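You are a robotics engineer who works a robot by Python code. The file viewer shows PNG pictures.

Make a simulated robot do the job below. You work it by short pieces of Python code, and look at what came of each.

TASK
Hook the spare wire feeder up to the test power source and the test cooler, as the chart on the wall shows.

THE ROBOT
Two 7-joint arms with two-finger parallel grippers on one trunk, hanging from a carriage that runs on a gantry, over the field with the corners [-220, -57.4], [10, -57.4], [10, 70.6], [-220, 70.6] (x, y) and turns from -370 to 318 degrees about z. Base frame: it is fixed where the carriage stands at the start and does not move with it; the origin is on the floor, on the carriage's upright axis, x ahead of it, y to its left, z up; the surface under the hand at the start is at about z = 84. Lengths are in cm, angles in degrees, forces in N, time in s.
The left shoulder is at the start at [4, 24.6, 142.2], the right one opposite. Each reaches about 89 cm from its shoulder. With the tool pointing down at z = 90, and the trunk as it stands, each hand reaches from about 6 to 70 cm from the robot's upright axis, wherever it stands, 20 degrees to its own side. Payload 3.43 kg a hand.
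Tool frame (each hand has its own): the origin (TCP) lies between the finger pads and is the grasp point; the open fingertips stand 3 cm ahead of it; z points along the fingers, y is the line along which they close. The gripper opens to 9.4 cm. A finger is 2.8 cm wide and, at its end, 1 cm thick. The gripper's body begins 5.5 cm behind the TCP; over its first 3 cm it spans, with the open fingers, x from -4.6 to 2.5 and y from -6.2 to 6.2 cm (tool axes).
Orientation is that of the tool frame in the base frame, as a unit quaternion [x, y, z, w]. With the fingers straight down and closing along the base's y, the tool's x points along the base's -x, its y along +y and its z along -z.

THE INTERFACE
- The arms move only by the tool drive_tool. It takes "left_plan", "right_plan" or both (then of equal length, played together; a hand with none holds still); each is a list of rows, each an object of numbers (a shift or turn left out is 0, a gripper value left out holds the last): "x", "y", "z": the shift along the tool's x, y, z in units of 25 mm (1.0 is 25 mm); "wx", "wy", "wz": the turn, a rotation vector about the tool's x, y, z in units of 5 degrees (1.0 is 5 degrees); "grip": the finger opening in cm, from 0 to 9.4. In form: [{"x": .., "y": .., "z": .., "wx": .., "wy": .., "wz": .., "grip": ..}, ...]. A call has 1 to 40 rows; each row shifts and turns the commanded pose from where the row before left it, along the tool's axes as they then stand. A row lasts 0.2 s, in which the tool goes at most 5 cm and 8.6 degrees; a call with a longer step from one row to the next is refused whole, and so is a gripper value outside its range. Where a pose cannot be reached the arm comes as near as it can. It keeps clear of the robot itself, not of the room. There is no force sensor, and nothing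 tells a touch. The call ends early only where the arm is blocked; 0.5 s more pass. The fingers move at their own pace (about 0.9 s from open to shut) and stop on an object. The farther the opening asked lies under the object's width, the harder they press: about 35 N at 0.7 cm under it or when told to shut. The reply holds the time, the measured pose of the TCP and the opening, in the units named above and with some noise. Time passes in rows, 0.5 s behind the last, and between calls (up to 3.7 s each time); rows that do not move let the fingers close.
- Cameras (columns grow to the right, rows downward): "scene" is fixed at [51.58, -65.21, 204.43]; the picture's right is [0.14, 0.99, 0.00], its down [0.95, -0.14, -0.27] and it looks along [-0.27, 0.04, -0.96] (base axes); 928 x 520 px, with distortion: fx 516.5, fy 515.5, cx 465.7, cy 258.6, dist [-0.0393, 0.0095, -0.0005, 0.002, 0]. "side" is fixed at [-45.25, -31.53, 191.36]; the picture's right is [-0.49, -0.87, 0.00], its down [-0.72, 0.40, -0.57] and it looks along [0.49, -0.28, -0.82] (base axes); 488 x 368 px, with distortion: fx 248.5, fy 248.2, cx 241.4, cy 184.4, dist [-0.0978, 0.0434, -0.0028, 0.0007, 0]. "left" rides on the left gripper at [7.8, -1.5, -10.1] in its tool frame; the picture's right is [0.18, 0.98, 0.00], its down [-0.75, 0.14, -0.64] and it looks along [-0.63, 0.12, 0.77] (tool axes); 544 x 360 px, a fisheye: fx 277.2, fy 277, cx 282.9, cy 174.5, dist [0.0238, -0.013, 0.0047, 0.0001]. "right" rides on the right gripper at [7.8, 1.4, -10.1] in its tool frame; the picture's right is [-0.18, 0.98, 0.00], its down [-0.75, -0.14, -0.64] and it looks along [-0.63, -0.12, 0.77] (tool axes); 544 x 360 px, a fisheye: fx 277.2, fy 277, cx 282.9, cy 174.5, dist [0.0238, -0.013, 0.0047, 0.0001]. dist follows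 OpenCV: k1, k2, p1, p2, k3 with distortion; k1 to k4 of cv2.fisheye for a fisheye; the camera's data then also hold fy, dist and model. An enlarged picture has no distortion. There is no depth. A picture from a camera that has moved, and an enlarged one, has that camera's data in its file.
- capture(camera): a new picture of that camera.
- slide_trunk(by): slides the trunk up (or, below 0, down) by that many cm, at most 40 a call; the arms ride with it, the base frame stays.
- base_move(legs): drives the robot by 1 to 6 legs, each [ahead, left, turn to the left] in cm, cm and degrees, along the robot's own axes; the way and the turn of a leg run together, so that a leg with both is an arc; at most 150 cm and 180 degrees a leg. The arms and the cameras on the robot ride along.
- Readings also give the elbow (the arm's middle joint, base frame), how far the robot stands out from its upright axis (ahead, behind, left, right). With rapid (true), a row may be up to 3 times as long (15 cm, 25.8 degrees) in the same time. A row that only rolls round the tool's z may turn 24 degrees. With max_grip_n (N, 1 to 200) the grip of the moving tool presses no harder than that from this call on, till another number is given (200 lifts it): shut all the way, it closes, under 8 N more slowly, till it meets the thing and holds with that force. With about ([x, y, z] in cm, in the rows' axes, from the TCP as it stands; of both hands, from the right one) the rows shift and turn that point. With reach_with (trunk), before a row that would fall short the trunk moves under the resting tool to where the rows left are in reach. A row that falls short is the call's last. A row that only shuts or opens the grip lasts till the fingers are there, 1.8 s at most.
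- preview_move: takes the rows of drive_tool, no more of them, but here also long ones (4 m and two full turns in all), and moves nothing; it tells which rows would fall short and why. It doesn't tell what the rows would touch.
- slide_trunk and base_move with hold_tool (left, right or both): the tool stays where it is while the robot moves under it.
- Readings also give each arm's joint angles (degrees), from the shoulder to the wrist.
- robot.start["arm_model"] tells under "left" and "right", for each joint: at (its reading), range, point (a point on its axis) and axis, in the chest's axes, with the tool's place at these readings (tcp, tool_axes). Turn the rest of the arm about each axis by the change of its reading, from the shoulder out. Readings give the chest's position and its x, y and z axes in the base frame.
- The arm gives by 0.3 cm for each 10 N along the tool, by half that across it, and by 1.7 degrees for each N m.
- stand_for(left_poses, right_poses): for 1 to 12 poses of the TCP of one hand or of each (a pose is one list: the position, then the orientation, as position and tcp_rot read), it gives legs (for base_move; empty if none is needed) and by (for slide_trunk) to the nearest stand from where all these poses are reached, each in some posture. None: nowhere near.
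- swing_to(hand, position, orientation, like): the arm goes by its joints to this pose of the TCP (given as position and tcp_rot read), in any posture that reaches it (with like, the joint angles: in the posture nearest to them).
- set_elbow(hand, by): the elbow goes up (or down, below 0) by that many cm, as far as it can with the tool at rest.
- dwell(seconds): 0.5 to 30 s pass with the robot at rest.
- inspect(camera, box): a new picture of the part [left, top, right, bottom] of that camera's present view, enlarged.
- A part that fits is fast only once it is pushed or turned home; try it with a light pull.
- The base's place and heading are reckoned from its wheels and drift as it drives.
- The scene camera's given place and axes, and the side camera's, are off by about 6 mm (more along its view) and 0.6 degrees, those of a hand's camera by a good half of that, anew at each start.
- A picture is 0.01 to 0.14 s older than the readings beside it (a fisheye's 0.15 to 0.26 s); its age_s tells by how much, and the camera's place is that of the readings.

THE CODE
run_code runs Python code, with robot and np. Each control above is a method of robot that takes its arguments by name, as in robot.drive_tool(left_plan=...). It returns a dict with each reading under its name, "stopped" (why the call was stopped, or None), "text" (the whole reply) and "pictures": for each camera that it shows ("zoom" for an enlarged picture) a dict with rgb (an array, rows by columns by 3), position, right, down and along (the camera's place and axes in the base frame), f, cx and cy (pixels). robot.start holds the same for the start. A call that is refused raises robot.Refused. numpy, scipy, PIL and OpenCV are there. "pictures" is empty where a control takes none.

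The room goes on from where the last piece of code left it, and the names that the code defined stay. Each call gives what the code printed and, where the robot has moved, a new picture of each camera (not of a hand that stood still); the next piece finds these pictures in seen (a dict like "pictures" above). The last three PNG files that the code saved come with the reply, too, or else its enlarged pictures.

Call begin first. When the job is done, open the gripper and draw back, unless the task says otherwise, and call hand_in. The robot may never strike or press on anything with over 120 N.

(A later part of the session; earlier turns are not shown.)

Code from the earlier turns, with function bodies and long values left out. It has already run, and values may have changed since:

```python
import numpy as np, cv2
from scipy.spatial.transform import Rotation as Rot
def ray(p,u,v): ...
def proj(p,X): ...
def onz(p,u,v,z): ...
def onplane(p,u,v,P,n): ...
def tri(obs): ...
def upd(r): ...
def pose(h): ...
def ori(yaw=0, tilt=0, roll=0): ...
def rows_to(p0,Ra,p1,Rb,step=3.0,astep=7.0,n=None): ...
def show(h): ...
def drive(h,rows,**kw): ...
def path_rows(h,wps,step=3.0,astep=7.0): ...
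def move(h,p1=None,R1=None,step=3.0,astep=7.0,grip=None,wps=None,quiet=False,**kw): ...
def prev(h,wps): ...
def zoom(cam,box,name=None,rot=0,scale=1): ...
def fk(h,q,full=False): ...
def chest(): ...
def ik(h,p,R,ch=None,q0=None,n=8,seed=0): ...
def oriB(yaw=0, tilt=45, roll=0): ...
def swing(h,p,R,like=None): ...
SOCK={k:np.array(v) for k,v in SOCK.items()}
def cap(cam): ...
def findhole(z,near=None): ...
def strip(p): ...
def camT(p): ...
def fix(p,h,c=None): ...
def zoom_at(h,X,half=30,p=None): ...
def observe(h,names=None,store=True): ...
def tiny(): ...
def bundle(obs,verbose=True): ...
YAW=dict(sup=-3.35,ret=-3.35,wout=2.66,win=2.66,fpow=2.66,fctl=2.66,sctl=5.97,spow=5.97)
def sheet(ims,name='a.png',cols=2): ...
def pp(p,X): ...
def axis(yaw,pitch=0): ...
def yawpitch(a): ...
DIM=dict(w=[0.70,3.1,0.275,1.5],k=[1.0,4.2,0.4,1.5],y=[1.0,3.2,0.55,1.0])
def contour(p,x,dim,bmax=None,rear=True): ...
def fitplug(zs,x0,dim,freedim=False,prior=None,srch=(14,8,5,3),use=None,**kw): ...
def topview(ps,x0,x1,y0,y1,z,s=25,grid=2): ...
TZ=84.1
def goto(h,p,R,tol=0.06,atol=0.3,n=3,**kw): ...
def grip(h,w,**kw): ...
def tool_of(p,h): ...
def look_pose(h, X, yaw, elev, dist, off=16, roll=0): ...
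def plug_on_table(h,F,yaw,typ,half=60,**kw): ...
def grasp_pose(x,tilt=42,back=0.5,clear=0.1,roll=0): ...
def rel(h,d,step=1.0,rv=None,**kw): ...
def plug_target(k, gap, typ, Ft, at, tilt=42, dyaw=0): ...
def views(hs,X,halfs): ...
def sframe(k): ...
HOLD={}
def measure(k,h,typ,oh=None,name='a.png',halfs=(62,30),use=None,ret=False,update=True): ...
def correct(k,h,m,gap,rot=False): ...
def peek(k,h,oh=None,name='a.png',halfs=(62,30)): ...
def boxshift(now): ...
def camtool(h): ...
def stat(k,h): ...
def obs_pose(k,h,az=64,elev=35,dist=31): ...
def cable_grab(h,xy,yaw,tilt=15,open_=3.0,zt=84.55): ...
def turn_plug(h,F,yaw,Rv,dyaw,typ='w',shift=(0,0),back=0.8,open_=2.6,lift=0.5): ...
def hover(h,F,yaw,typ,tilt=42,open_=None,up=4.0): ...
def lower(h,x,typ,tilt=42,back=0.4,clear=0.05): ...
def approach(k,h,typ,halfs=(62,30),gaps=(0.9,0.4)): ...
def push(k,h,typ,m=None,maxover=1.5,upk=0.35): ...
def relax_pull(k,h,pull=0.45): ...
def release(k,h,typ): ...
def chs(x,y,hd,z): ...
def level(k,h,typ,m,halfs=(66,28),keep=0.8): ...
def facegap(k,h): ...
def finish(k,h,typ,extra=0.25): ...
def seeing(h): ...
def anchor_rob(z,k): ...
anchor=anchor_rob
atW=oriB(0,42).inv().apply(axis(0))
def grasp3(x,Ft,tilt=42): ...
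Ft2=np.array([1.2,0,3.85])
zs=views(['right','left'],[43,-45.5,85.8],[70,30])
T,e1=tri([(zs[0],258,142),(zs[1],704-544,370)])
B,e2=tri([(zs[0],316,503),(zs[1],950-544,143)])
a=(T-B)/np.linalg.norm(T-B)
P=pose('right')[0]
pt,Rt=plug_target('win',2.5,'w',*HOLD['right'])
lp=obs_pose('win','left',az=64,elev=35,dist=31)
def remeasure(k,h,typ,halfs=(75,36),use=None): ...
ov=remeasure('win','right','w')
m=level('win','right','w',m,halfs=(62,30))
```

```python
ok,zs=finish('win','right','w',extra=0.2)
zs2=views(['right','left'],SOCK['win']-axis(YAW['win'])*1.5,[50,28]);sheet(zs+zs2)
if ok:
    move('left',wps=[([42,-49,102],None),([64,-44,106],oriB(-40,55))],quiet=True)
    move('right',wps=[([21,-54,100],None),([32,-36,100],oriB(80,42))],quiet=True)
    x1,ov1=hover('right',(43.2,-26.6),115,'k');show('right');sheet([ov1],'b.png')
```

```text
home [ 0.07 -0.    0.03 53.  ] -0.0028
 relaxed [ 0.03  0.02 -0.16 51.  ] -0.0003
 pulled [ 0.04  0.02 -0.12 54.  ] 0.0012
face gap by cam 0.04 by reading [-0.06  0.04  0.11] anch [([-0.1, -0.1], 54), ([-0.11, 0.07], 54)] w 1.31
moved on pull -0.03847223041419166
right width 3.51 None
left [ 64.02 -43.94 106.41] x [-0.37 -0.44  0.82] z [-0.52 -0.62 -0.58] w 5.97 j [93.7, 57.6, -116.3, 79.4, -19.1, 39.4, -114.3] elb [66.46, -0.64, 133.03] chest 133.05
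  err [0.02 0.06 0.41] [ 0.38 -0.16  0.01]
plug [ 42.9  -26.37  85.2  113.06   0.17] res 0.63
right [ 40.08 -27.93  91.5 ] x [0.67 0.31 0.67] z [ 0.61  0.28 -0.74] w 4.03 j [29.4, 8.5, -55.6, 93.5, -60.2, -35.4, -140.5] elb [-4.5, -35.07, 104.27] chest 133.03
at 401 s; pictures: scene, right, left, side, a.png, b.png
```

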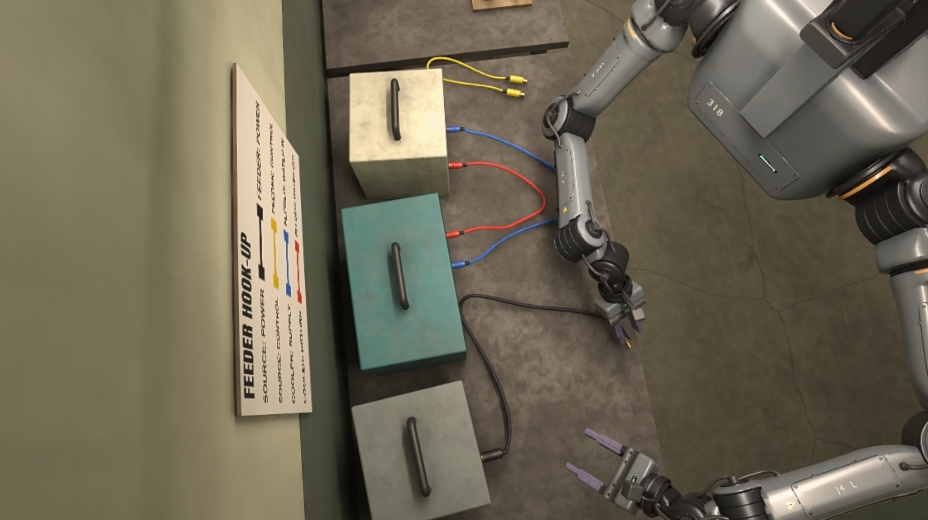

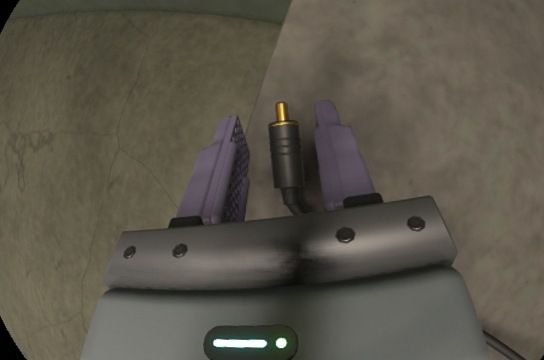

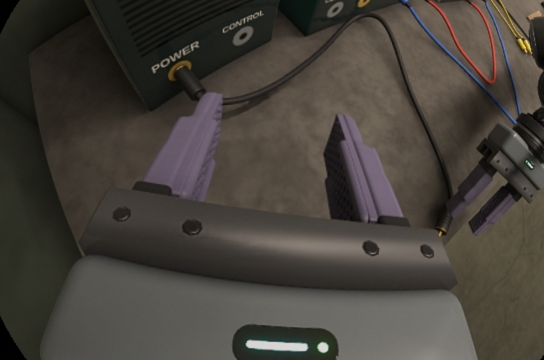

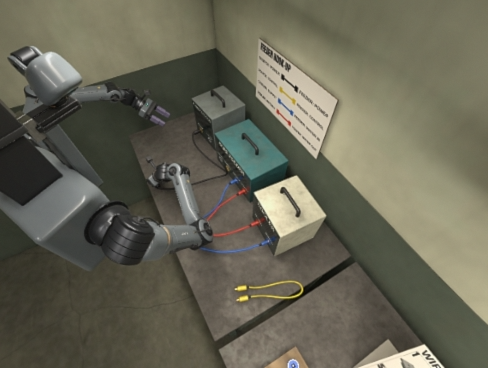

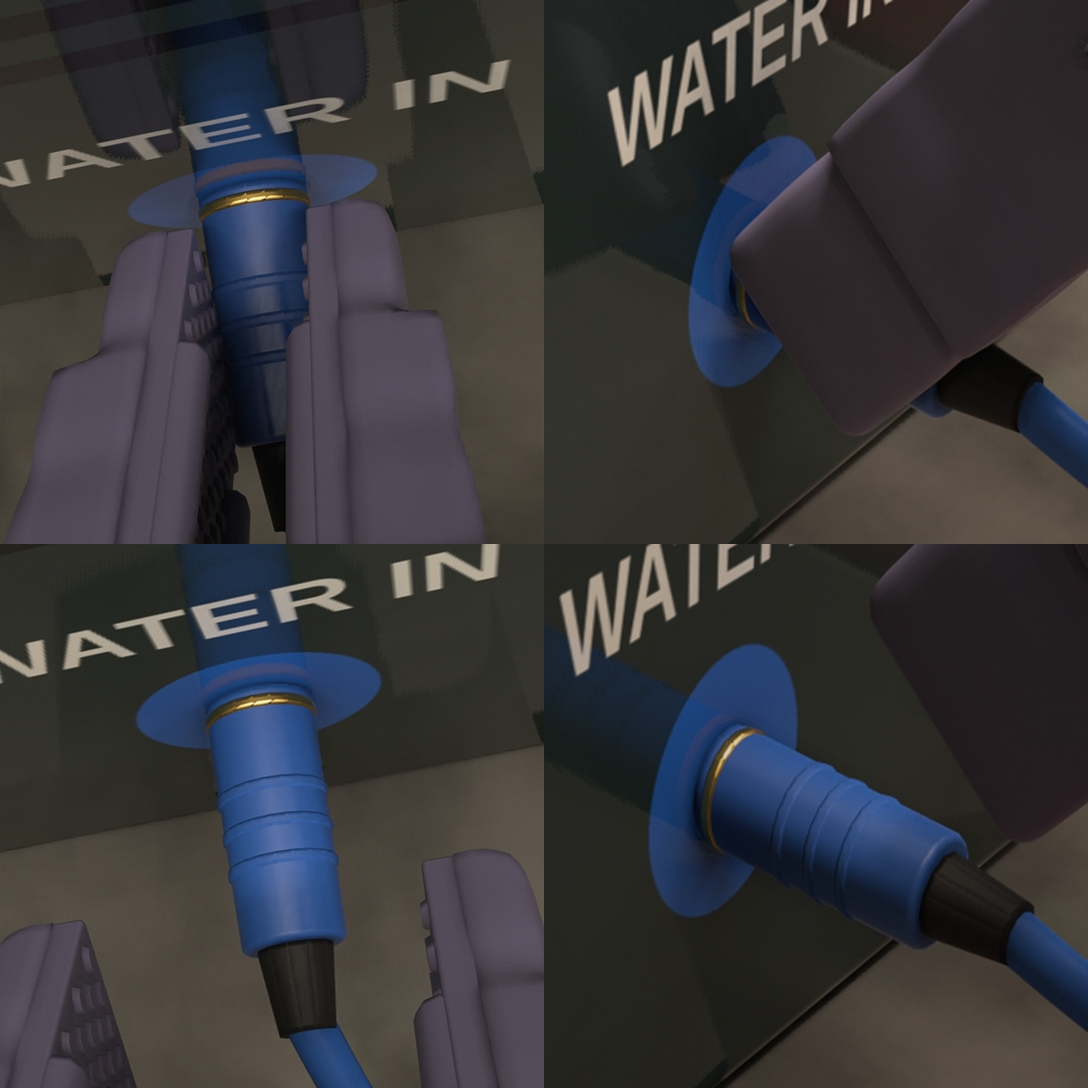

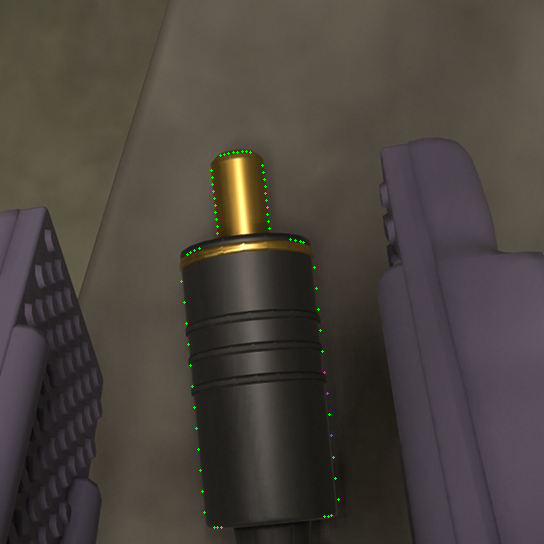

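```python
r=upd(robot.set_elbow(hand='right',by=14));show('right')
x2,ov2=lower('right',x1,'k',back=0.6,clear=0.1)
z=zoom_at('right',x2[:3],80);grip('right',0);sheet([ov2,z])
P=pose('right')[0]
move('right',wps=[(P+[0,0,3],None),([36,-31,100],oriB(80,42))],step=1.5,astep=5,quiet=True)
upd(robot.slide_trunk(by=12))
move('right',[31,-33,124],oriB(55,42),step=1.2,astep=5)
```

```text
right [ 40.1  -27.89  91.47] x [0.67 0.31 0.67] z [ 0.61  0.28 -0.74] w 4.03 j [63.4, 14.5, -99.1, 97.3, -33.0, -16.5, -113.1] elb [-1.59, -46.68, 117.38] chest 132.98
right at [ 39.44 -27.86  88.3 ] err [-0.11 -0.06 -0.07] [ 0.08  0.15 -0.15] w 4.03 j [60.2, 14.6, -100.9, 94.7, -29.3, -17.7, -115.6]
plug [ 42.9  -26.25  85.2  112.98   0.1 ] res 1.08
TCP [ 39.52 -27.62  87.29] [ 39.47 -27.62  87.32] want [ 39.54 -27.68  87.37]
right width 2.08 None
right [ 31.06 -33.06 124.05] x [ 0.61 -0.43  0.67] z [ 0.55 -0.39 -0.74] w 2.08 j [102.8, 5.7, -97.2, 131.1, -83.8, -35.9, 9.8] elb [4.2, -47.49, 151.96] chest 144.63
  err [ 0.06 -0.06  0.05] [-0.16 -0.1  -0.07]
at 414 s; pictures: scene, right, left, side, a.png
```

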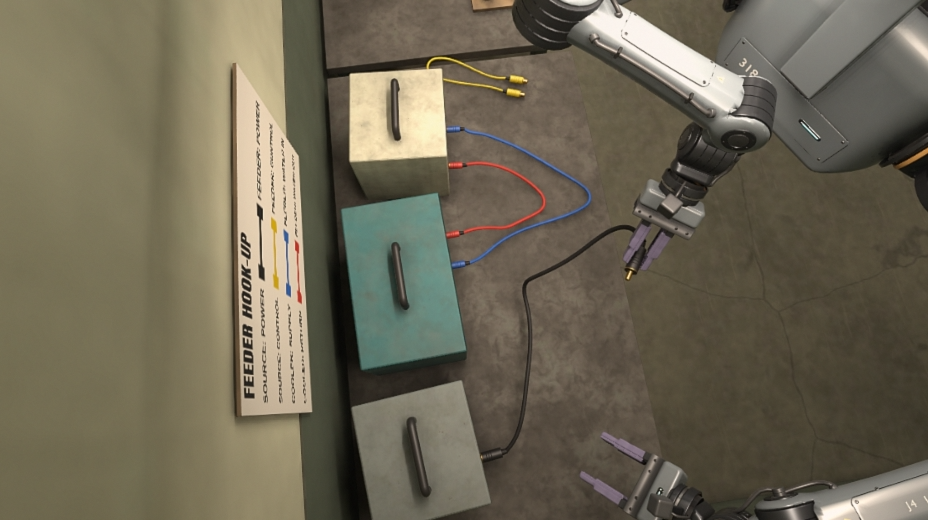

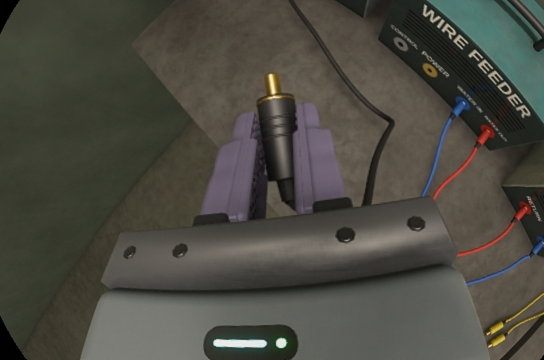

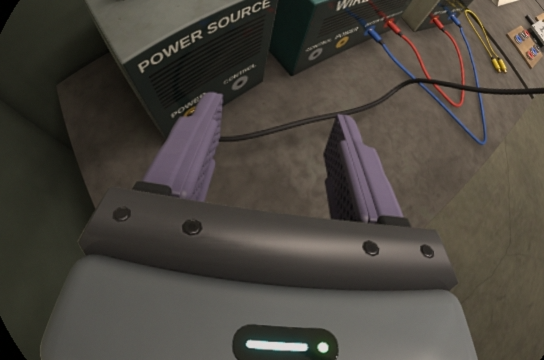

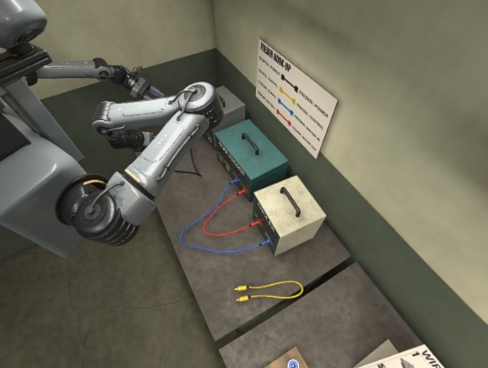

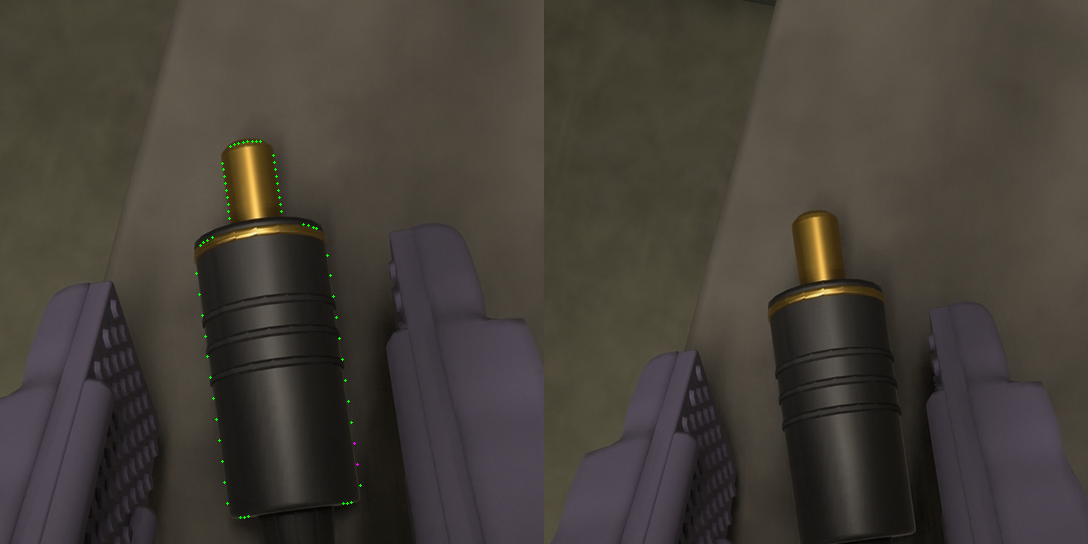

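```python
pt,Rt=plug_target('fpow',2.5,'k',*HOLD['right']);print(pt)
move('right',wps=[([32,-57,125],oriB(20,42)),([31,-59,116],oriB(10,42)),([30,-57,107],oriB(5,42))],step=1.0,astep=4)
```

```text
[ 29.09 -56.34  91.15]
right [ 29.91 -57.05 106.92] x [ 0.07 -0.74  0.67] z [ 0.06 -0.66 -0.74] w 2.08 j [92.2, 1.3, -124.4, 83.5, -69.0, -34.2, 19.2] elb [6.55, -47.07, 144.22] chest 144.53
  err [-0.09 -0.05 -0.08] [0.12 0.31 0.09]
at 423 s; pictures: scene, right, side
```

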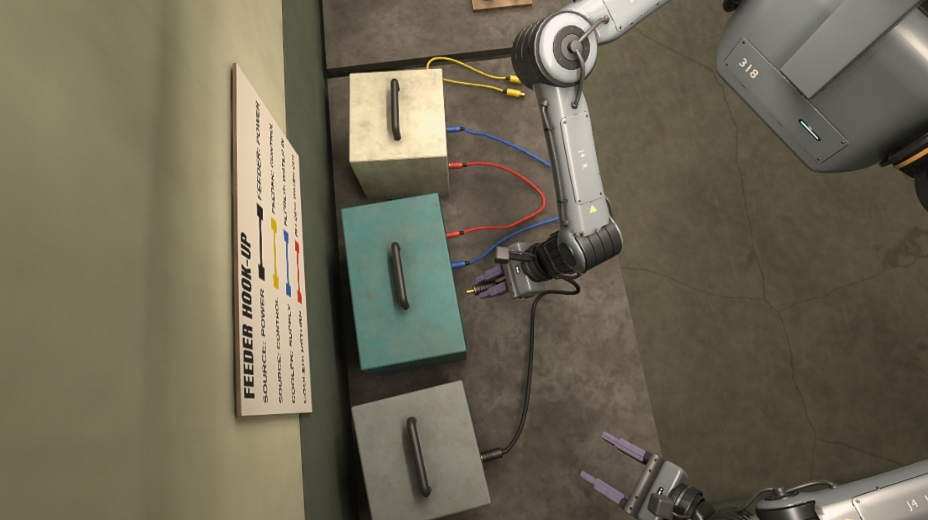

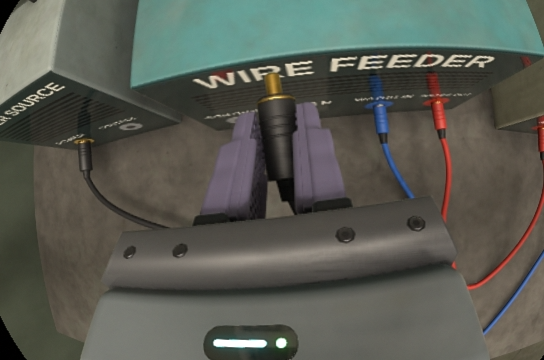

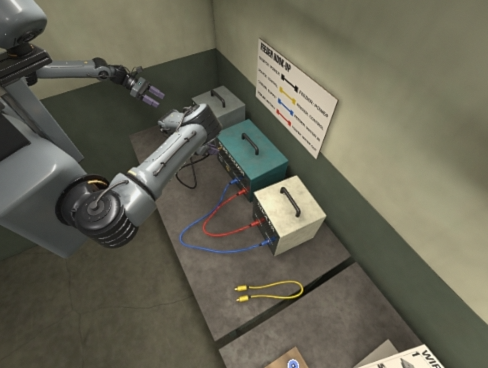

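```python
upd(robot.slide_trunk(by=-5));upd(robot.slide_trunk(by=-5))
move('right',pt,Rt,step=1.0,astep=4)
lp=obs_pose('fpow','left',az=64,elev=36,dist=31);print(lp[0])
move('left',wps=[([54,-48,102],oriB(-55,65)),lp],quiet=True)
goto('right',pt,Rt,n=1)
robot.dwell(seconds=.5)
m=approach('fpow','right','k',halfs=(66,30))
```

```text
right [ 29.   -56.27  91.24] x [ 0.04 -0.74  0.67] z [ 0.03 -0.67 -0.75] w 2.08 j [85.4, -0.7, -127.3, 77.9, -65.6, -37.1, 19.8] elb [7.67, -46.09, 130.14] chest 134.53
  err [-0.09  0.07  0.09] [0.23 0.06 0.18]
[ 44.52 -51.01  94.66]
right at [ 29.12 -56.26  91.  ] err [ 0.03  0.08 -0.15] [ 0.05  0.06 -0.25] w 2.08 j [85.0, -1.1, -127.3, 76.8, -65.9, -37.1, 20.0]
{'lat': 0.052, 'up': -0.252, 'gap': 2.44, 'dyaw': 0.287, 'dpitch': 2.611} res 0.45 anch [([-0.04, -0.04], 73), ([-0.03, -0.13], 72)] hold [ 1.25 -0.13  4.11]
{'lat': -0.056, 'up': -0.093, 'gap': 0.976, 'dyaw': 0.321, 'dpitch': 2.455} res 0.47 anch [([0.01, -0.2], 73), ([-0.03, -0.13], 72)] hold [ 1.23 -0.13  4.13]
{'lat': 0.027, 'up': 0.084, 'gap': 0.406, 'dyaw': 0.326, 'dpitch': 1.93} res 0.5 anch [([-0.02, -0.15], 67), ([-0.03, -0.12], 65)] hold [ 1.24 -0.12  4.1 ]
{'lat': 0.057, 'up': 0.015, 'gap': 0.388, 'dyaw': 0.408, 'dpitch': 1.818} res 0.42 anch [([0.05, -0.06], 67), ([-0.02, -0.12], 67)] hold [ 1.24 -0.12  4.09]
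at 435 s; pictures: scene, right, left, side, a.png
```

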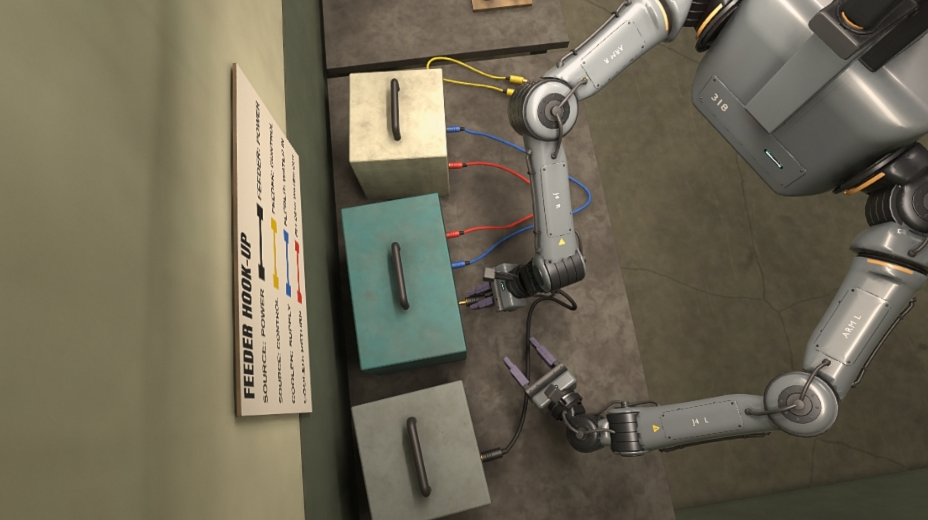

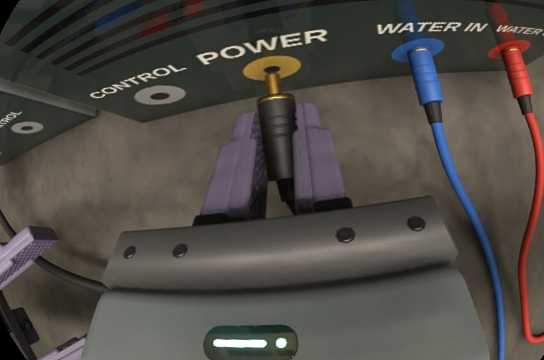

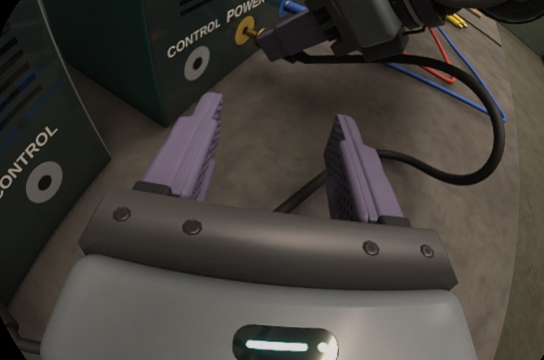

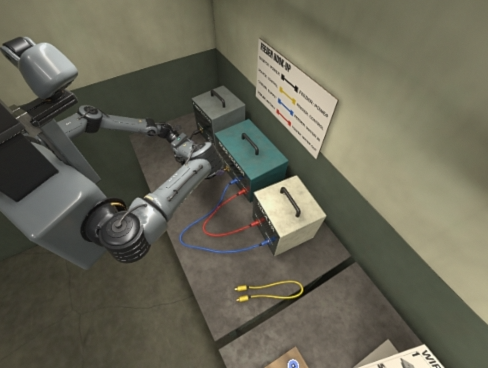

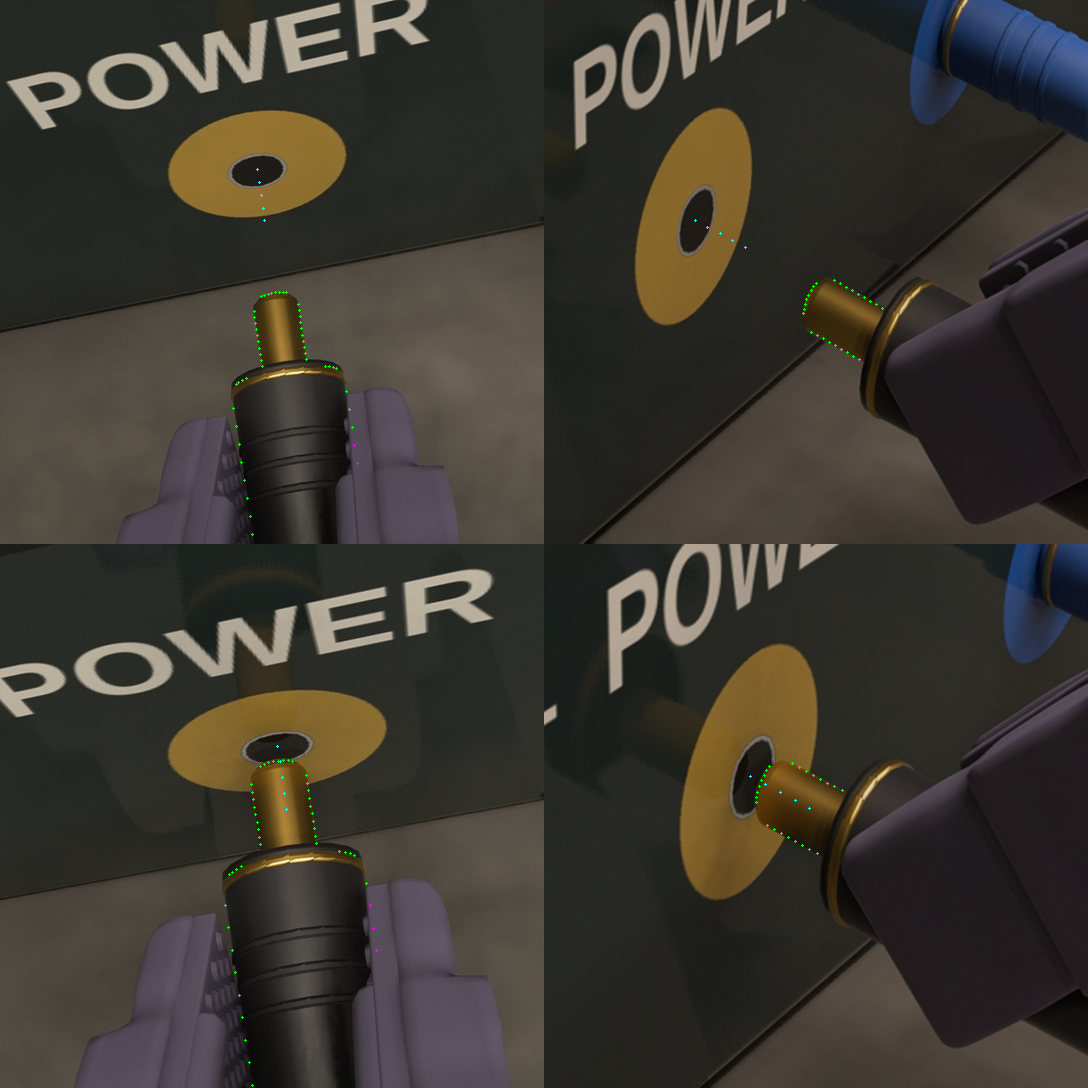

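```python
ok=push('fpow','right','k',m);za=peek('fpow','right');print(ok,boxshift(cap('scene')))
```

```text
gap 1.23 lat -0.00 up -0.00 give 0.23 tilt -0.0008 n 66
 gap 0.98 lat -0.00 up -0.04 give 0.38 tilt -0.0007 n 71
 gap 0.73 lat -0.01 up 0.01 give 0.53 tilt -0.0010 n 59
 gap 0.55 lat -0.00 up 0.01 give 0.75 tilt -0.0016 n 58
 gap 0.48 lat 0.00 up -0.01 give 0.98 tilt -0.0022 n 58
 gap 0.10 lat -0.01 up 0.05 give 0.90 tilt -0.0020 n 55
 gap 0.08 lat 0.01 up -0.02 give 1.18 tilt -0.0026 n 55
 gap 0.05 lat 0.02 up -0.07 give 1.45 tilt -0.0032 n 54
face gap by cam 0.05 by reading [0.04 0.09 0.11] anch [([-0.08, -0.21], 52), ([-0.01, 0.01], 54)] w 2.07
True {'cooler': ([-0.0, 0.01], -0.01, 0.998), 'feeder': ([0.0, 0.01], 0.08, 0.995), 'source': ([0.01, 0.01], 0.07, 0.997)}
at 442 s; pictures: scene, right, left, side, a.png
```

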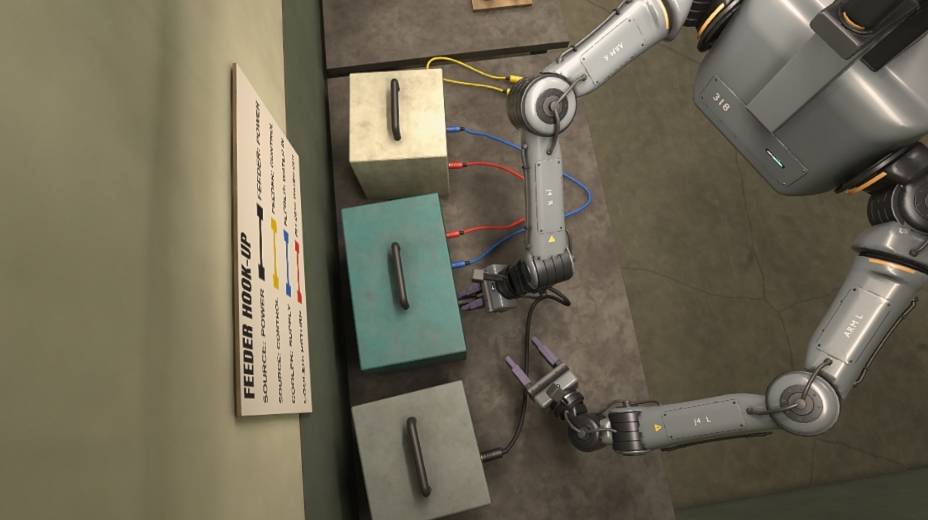

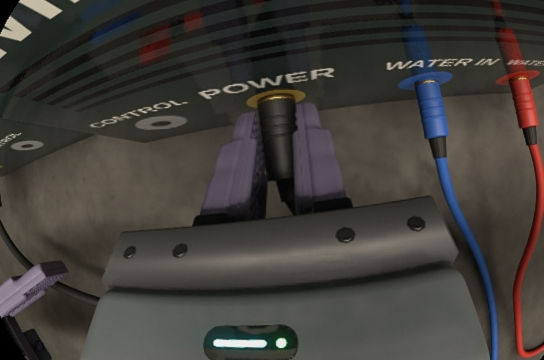

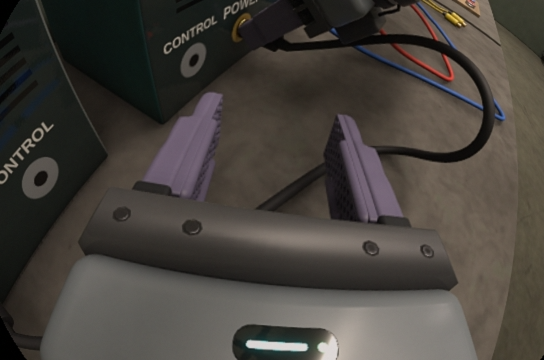

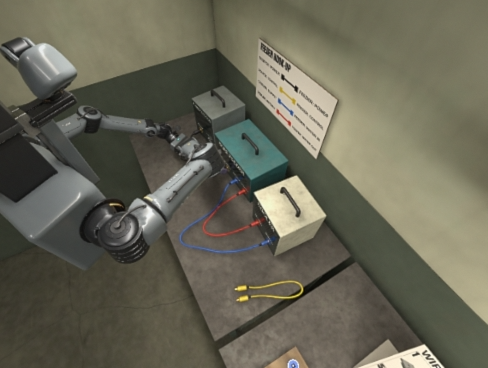

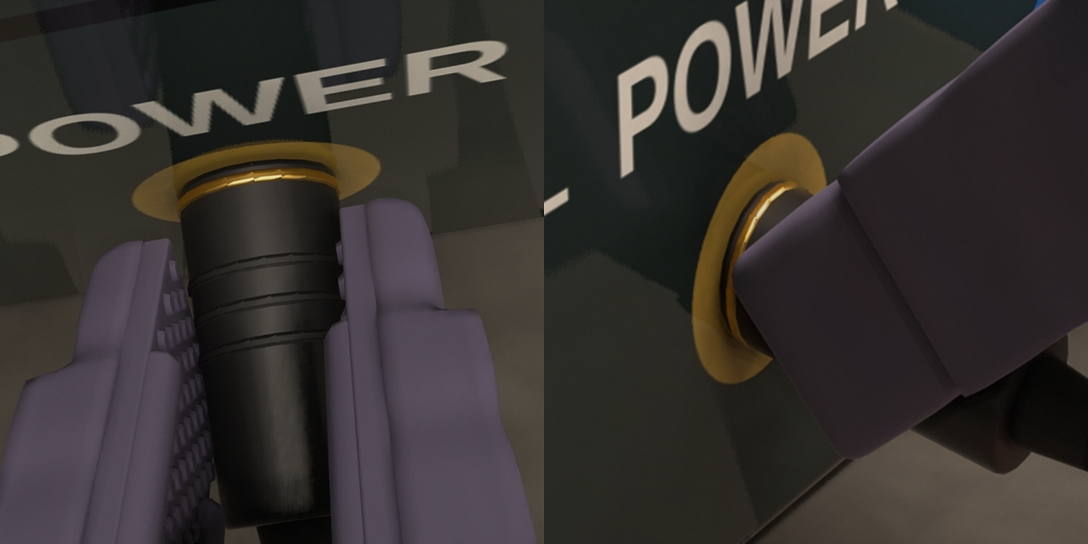

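```python
ok,zs=finish('fpow','right','k',extra=0)
zs2=views(['right','left'],SOCK['fpow']-axis(YAW['fpow'])*1.5,[50,28]);sheet(zs+zs2)
if ok:
    move('left',wps=[([50,-50,102],None),([64,-44,106],oriB(-40,55))],quiet=True)
    move('right',[28,-55,106],None,quiet=True)
    upd(robot.slide_trunk(by=8))
    prev('right',[([0,-50,110],oriB(0,30)),([-29,-52,104],oriB(-20,20))])
    move('right',wps=[([0,-50,110],oriB(0,30)),([-29,-52,104],oriB(-20,20))])
    robot.dwell(seconds=.5)
    pr=fix(cap('right'),'right');sheet(topview([pr,zoom('scene',[380,30,560,130])],-42,-16,-72,-36,84.4,22),'b.png')
```

```text
home [ 0.05  0.02 -0.07 53.  ] -0.0032
 relaxed [ 0.12  0.    0.15 55.  ] -0.0003
 pulled [ 0.08  0.02  0.04 55.  ] 0.0006
face gap by cam 0.08 by reading [-0.08  0.2   0.07] anch [([-0.04, 0.03], 55), ([-0.07, 0.04], 56)] w 2.07
moved on pull 0.029737625437859315
right width 4.16 None
every row is in reach
right [-28.9  -51.97 104.11] x [-0.32 -0.88  0.35] z [-0.12 -0.33 -0.94] w 4.16 j [92.7, 112.2, -118.6, 122.4, -54.7, -30.7, -40.0] elb [-44.45, -23.74, 140.26] chest 142.28
  err [0.1  0.03 0.11] [-0.28 -0.1  -0.07]
at 458 s; pictures: scene, right, left, side, a.png, b.png
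```

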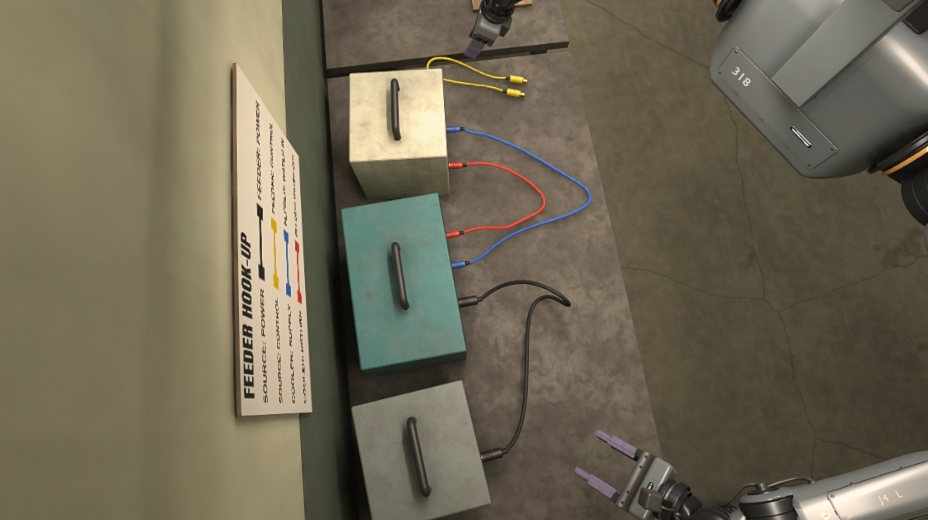

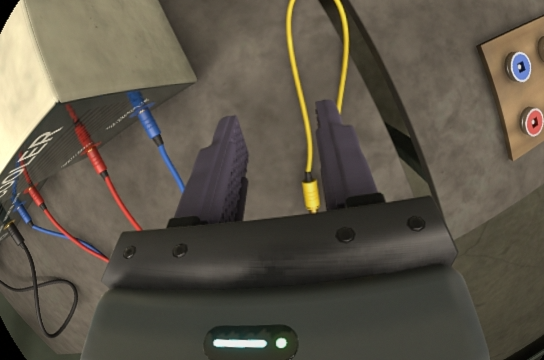

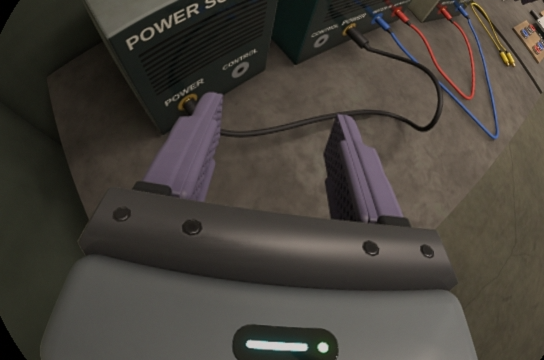

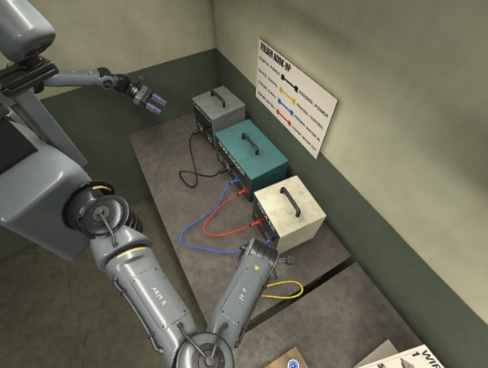

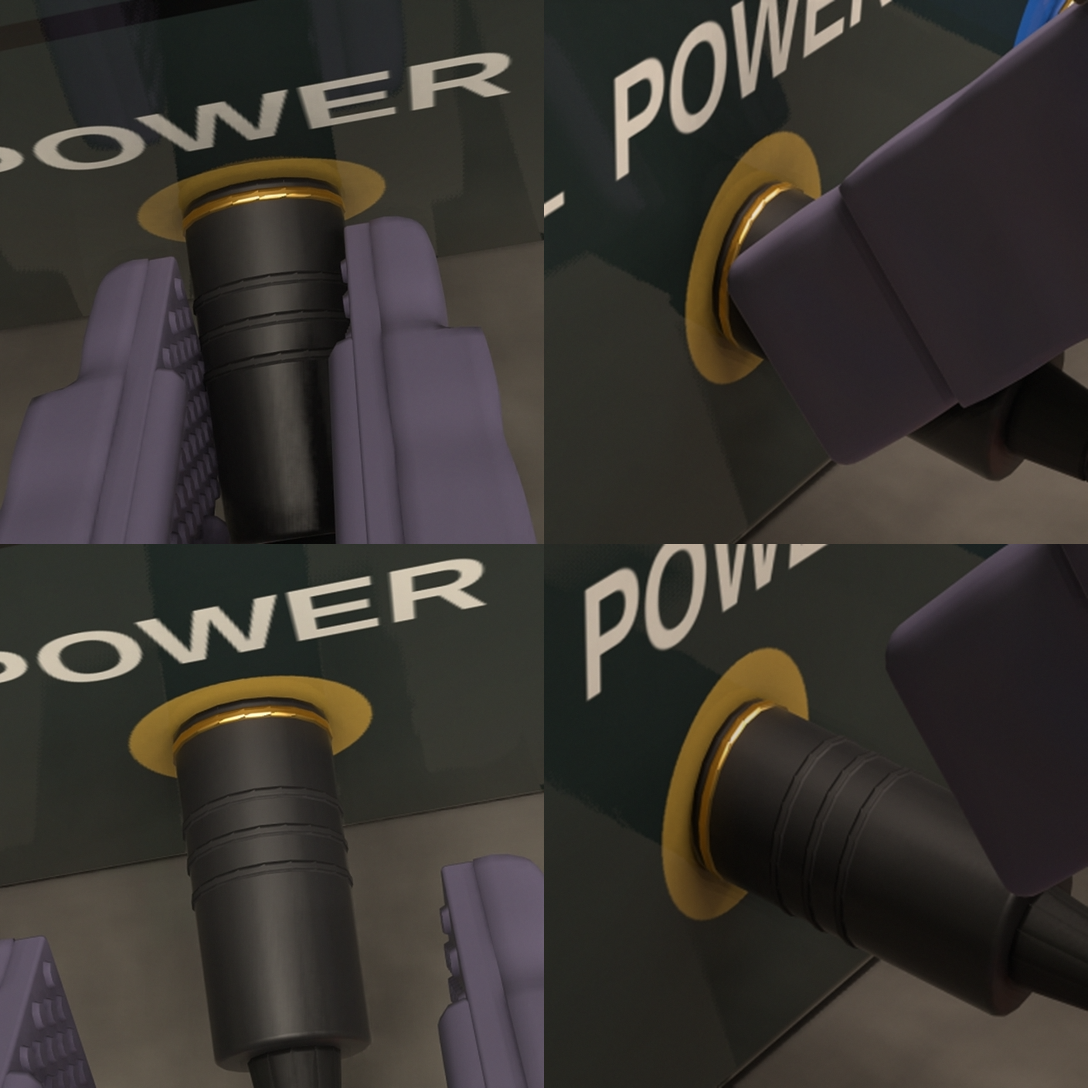

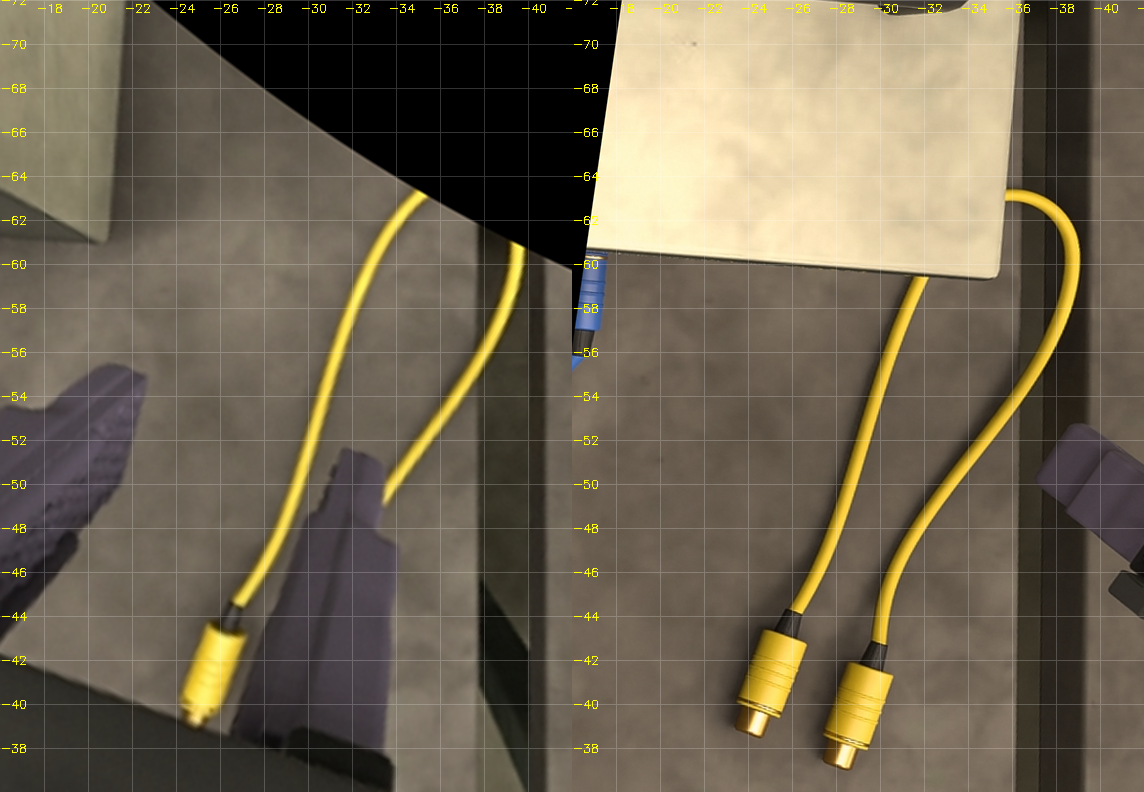

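```python
move('right',[-28,-42,98],oriB(-20,10),quiet=True);robot.dwell(seconds=.5)
zy=fix(zoom_at('right',[-27.5,-41,85.1],60),'right')
Ry=oriB(-100,0)
move('right',wps=[([-33,-55,100],oriB(-60,5)),([-37,-63.5,92],Ry)],grip=2.6);robot.dwell(seconds=.5)
z=fix(zoom_at('right',[-37,-63.5,84.4],70),'right')
sheet([zy]+topview([zy],-34,-22,-47,-35,85.1,45,1)+[z]+topview([z],-43,-31,-69,-57,84.4,45,1))
```

```text
right [-37.01 -63.51  91.61] x [-0.99  0.17 -0.  ] z [ 0. -0. -1.] w 2.59 j [74.3, 74.8, -125.9, 62.8, -40.7, 17.0, 34.7] elb [-34.27, -41.87, 137.76] chest 142.71
  err [-0.01 -0.01 -0.39] [-0.24 -0.09  0.24]
at 463 s; pictures: scene, right, side, a.png
```

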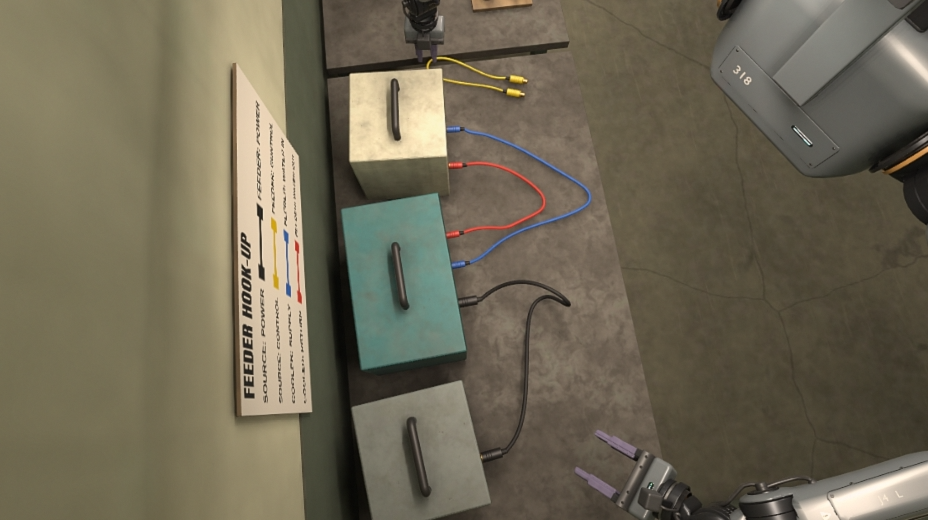

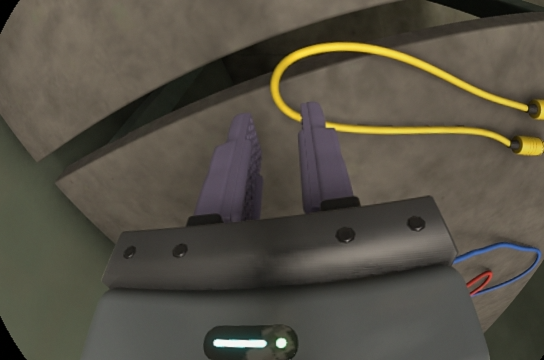

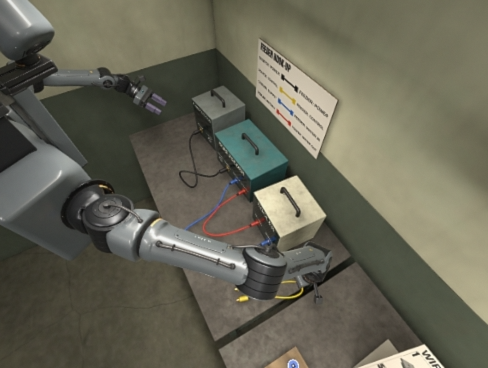

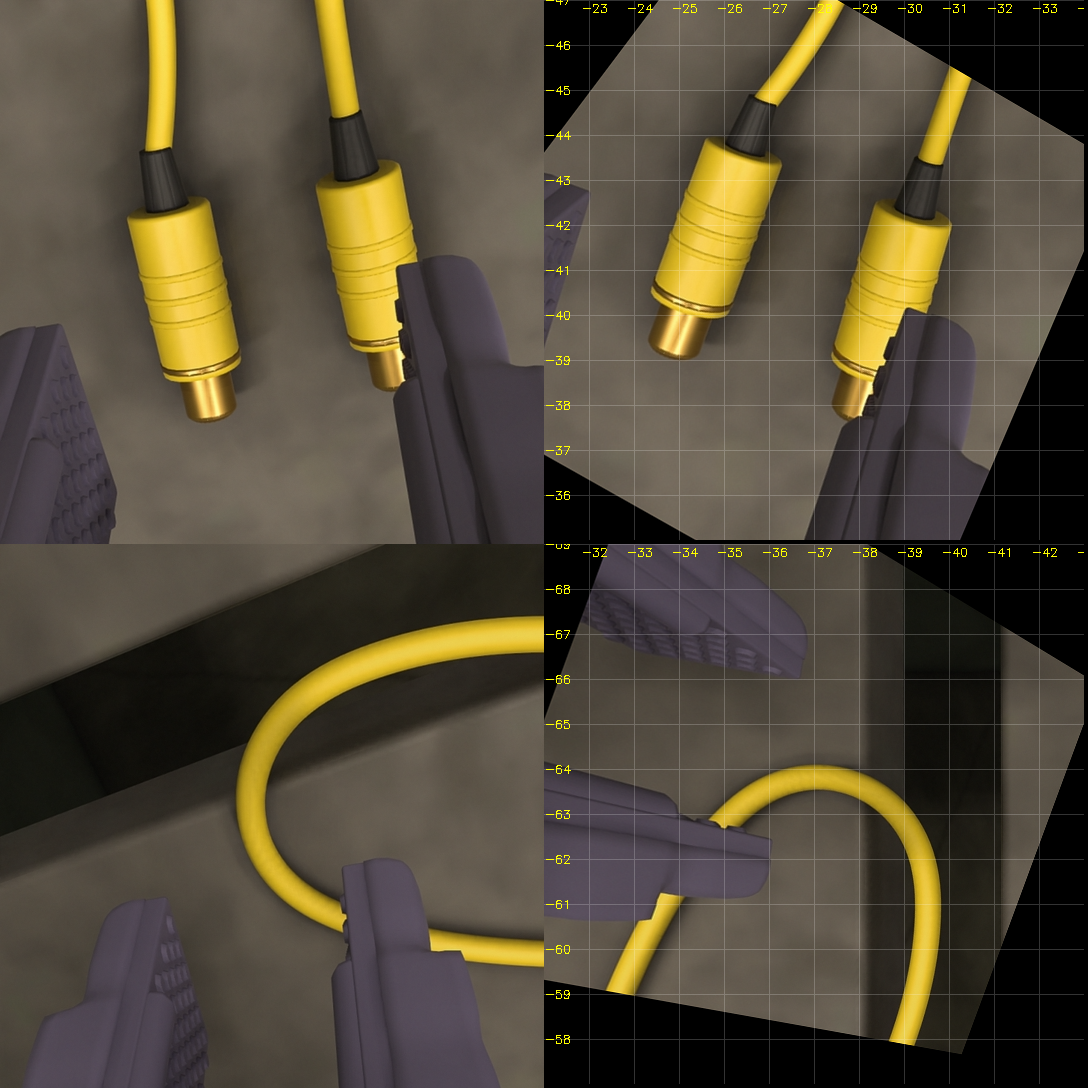

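```python
xy,e,ov=fitplug([zy],[-25.2,-40.15,85.0,160,0],[0.9,3.65,0.58,1.1],freedim=True,srch=(10,6,4,3),prior=lambda v:[(v[2]-TZ-v[5])/0.01,v[4]/0.2]);print(xy,e);sheet(ov)
goto('right',np.array([-37.2,-63.6,88.5]),Ry,n=1)
P=(camtool('right')[0]+pose('right')[0])/2;rel('right',np.array([-37.2,-63.6,87.1])-P,0.7)
grip('right',0,max_grip_n=20)
move('right',wps=[([-37,-63,91],None),([-34,-55,102],None),([-31,-48,108],None)],step=1.2)
upd(robot.slide_trunk(by=10))
```

```text
[-25.2  -40.27  84.99 160.09  -0.     0.89   3.6    0.58   1.11] 0.01949997397641782
right at [-37.21 -63.52  88.58] err [-0.01  0.08  0.08] [-0.07  0.47  0.24] w 2.59 j [67.2, 70.0, -125.5, 56.9, -35.2, 19.7, 37.3]
right width 0.51 None
right [-31.19 -48.03 108.14] x [-0.99  0.17 -0.  ] z [-0. -0. -1.] w 0.49 j [87.1, 112.2, -104.3, 117.0, -74.2, -6.8, 41.1] elb [-44.32, -23.77, 142.97] chest 143.09
  err [-0.19 -0.03  0.14] [-0.15 -0.45  0.  ]
at 475 s; pictures: scene, right, left, side, a.png
```

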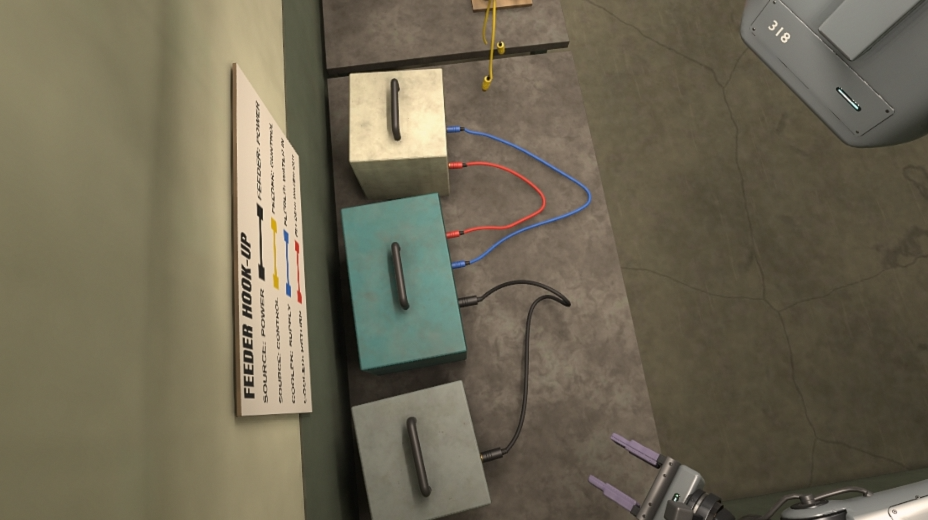

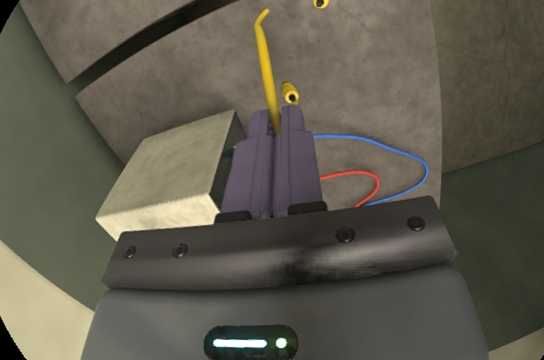

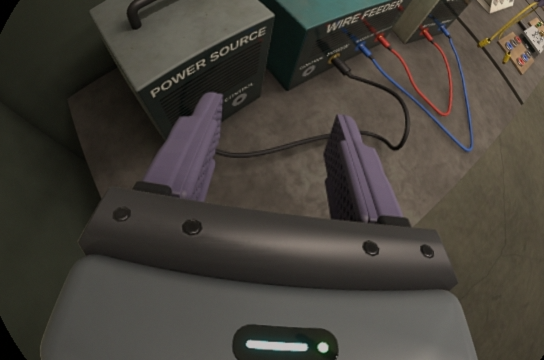

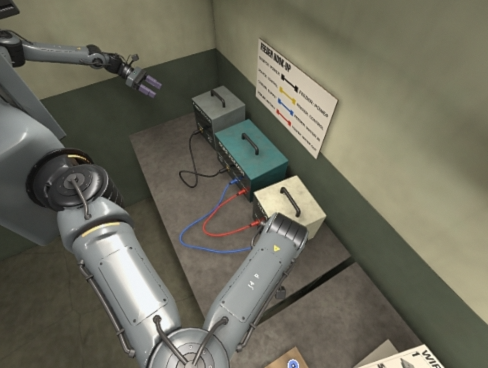

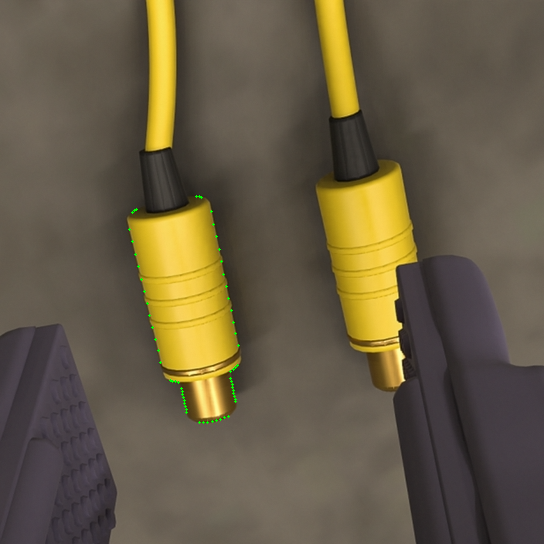

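```python
DIM['y']=[0.9,3.6,0.58,1.1]
move('left',[64,-14,122],oriB(0,25),quiet=True);show('left')
upd(robot.slide_trunk(by=7))
Rl=ori(60,30)*Rot.from_euler('z',90,degrees=True);print(Rl.as_matrix().T)
wps=[([-15,-50,126],oriB(-40,0)),([8,-46,127],oriB(30,0)),([30,-40,127],oriB(100,0)),([45,-38,126],oriB(150,0)),([56,-41,124],Rl)]
prev('right',wps)
move('right',wps=wps[:3],step=1.5,astep=5)
```

```text
left [ 63.79 -13.94 122.18] x [ 0.   -0.91  0.42] z [ 0.01 -0.42 -0.91] w 5.97 j [101.9, 104.4, -113.3, 127.9, -57.4, -7.3, -97.4] elb [60.27, 25.15, 150.51] chest 153.01
[[ 0.5   0.87 -0.  ]
 [ 0.75 -0.43  0.5 ]
 [ 0.43 -0.25 -0.87]]
every row is in reach
right [ 30.16 -40.17 126.68] x [ 0.98  0.17 -0.01] z [-0.01 -0.   -1.  ] w 0.49 j [99.6, 4.5, -113.7, 96.0, -66.6, 7.3, -71.4] elb [4.92, -47.48, 164.62] chest 160.01
  err [ 0.16 -0.17 -0.32] [-0.03  0.34 -0.02]
at 493 s; pictures: scene, right, left, side
```

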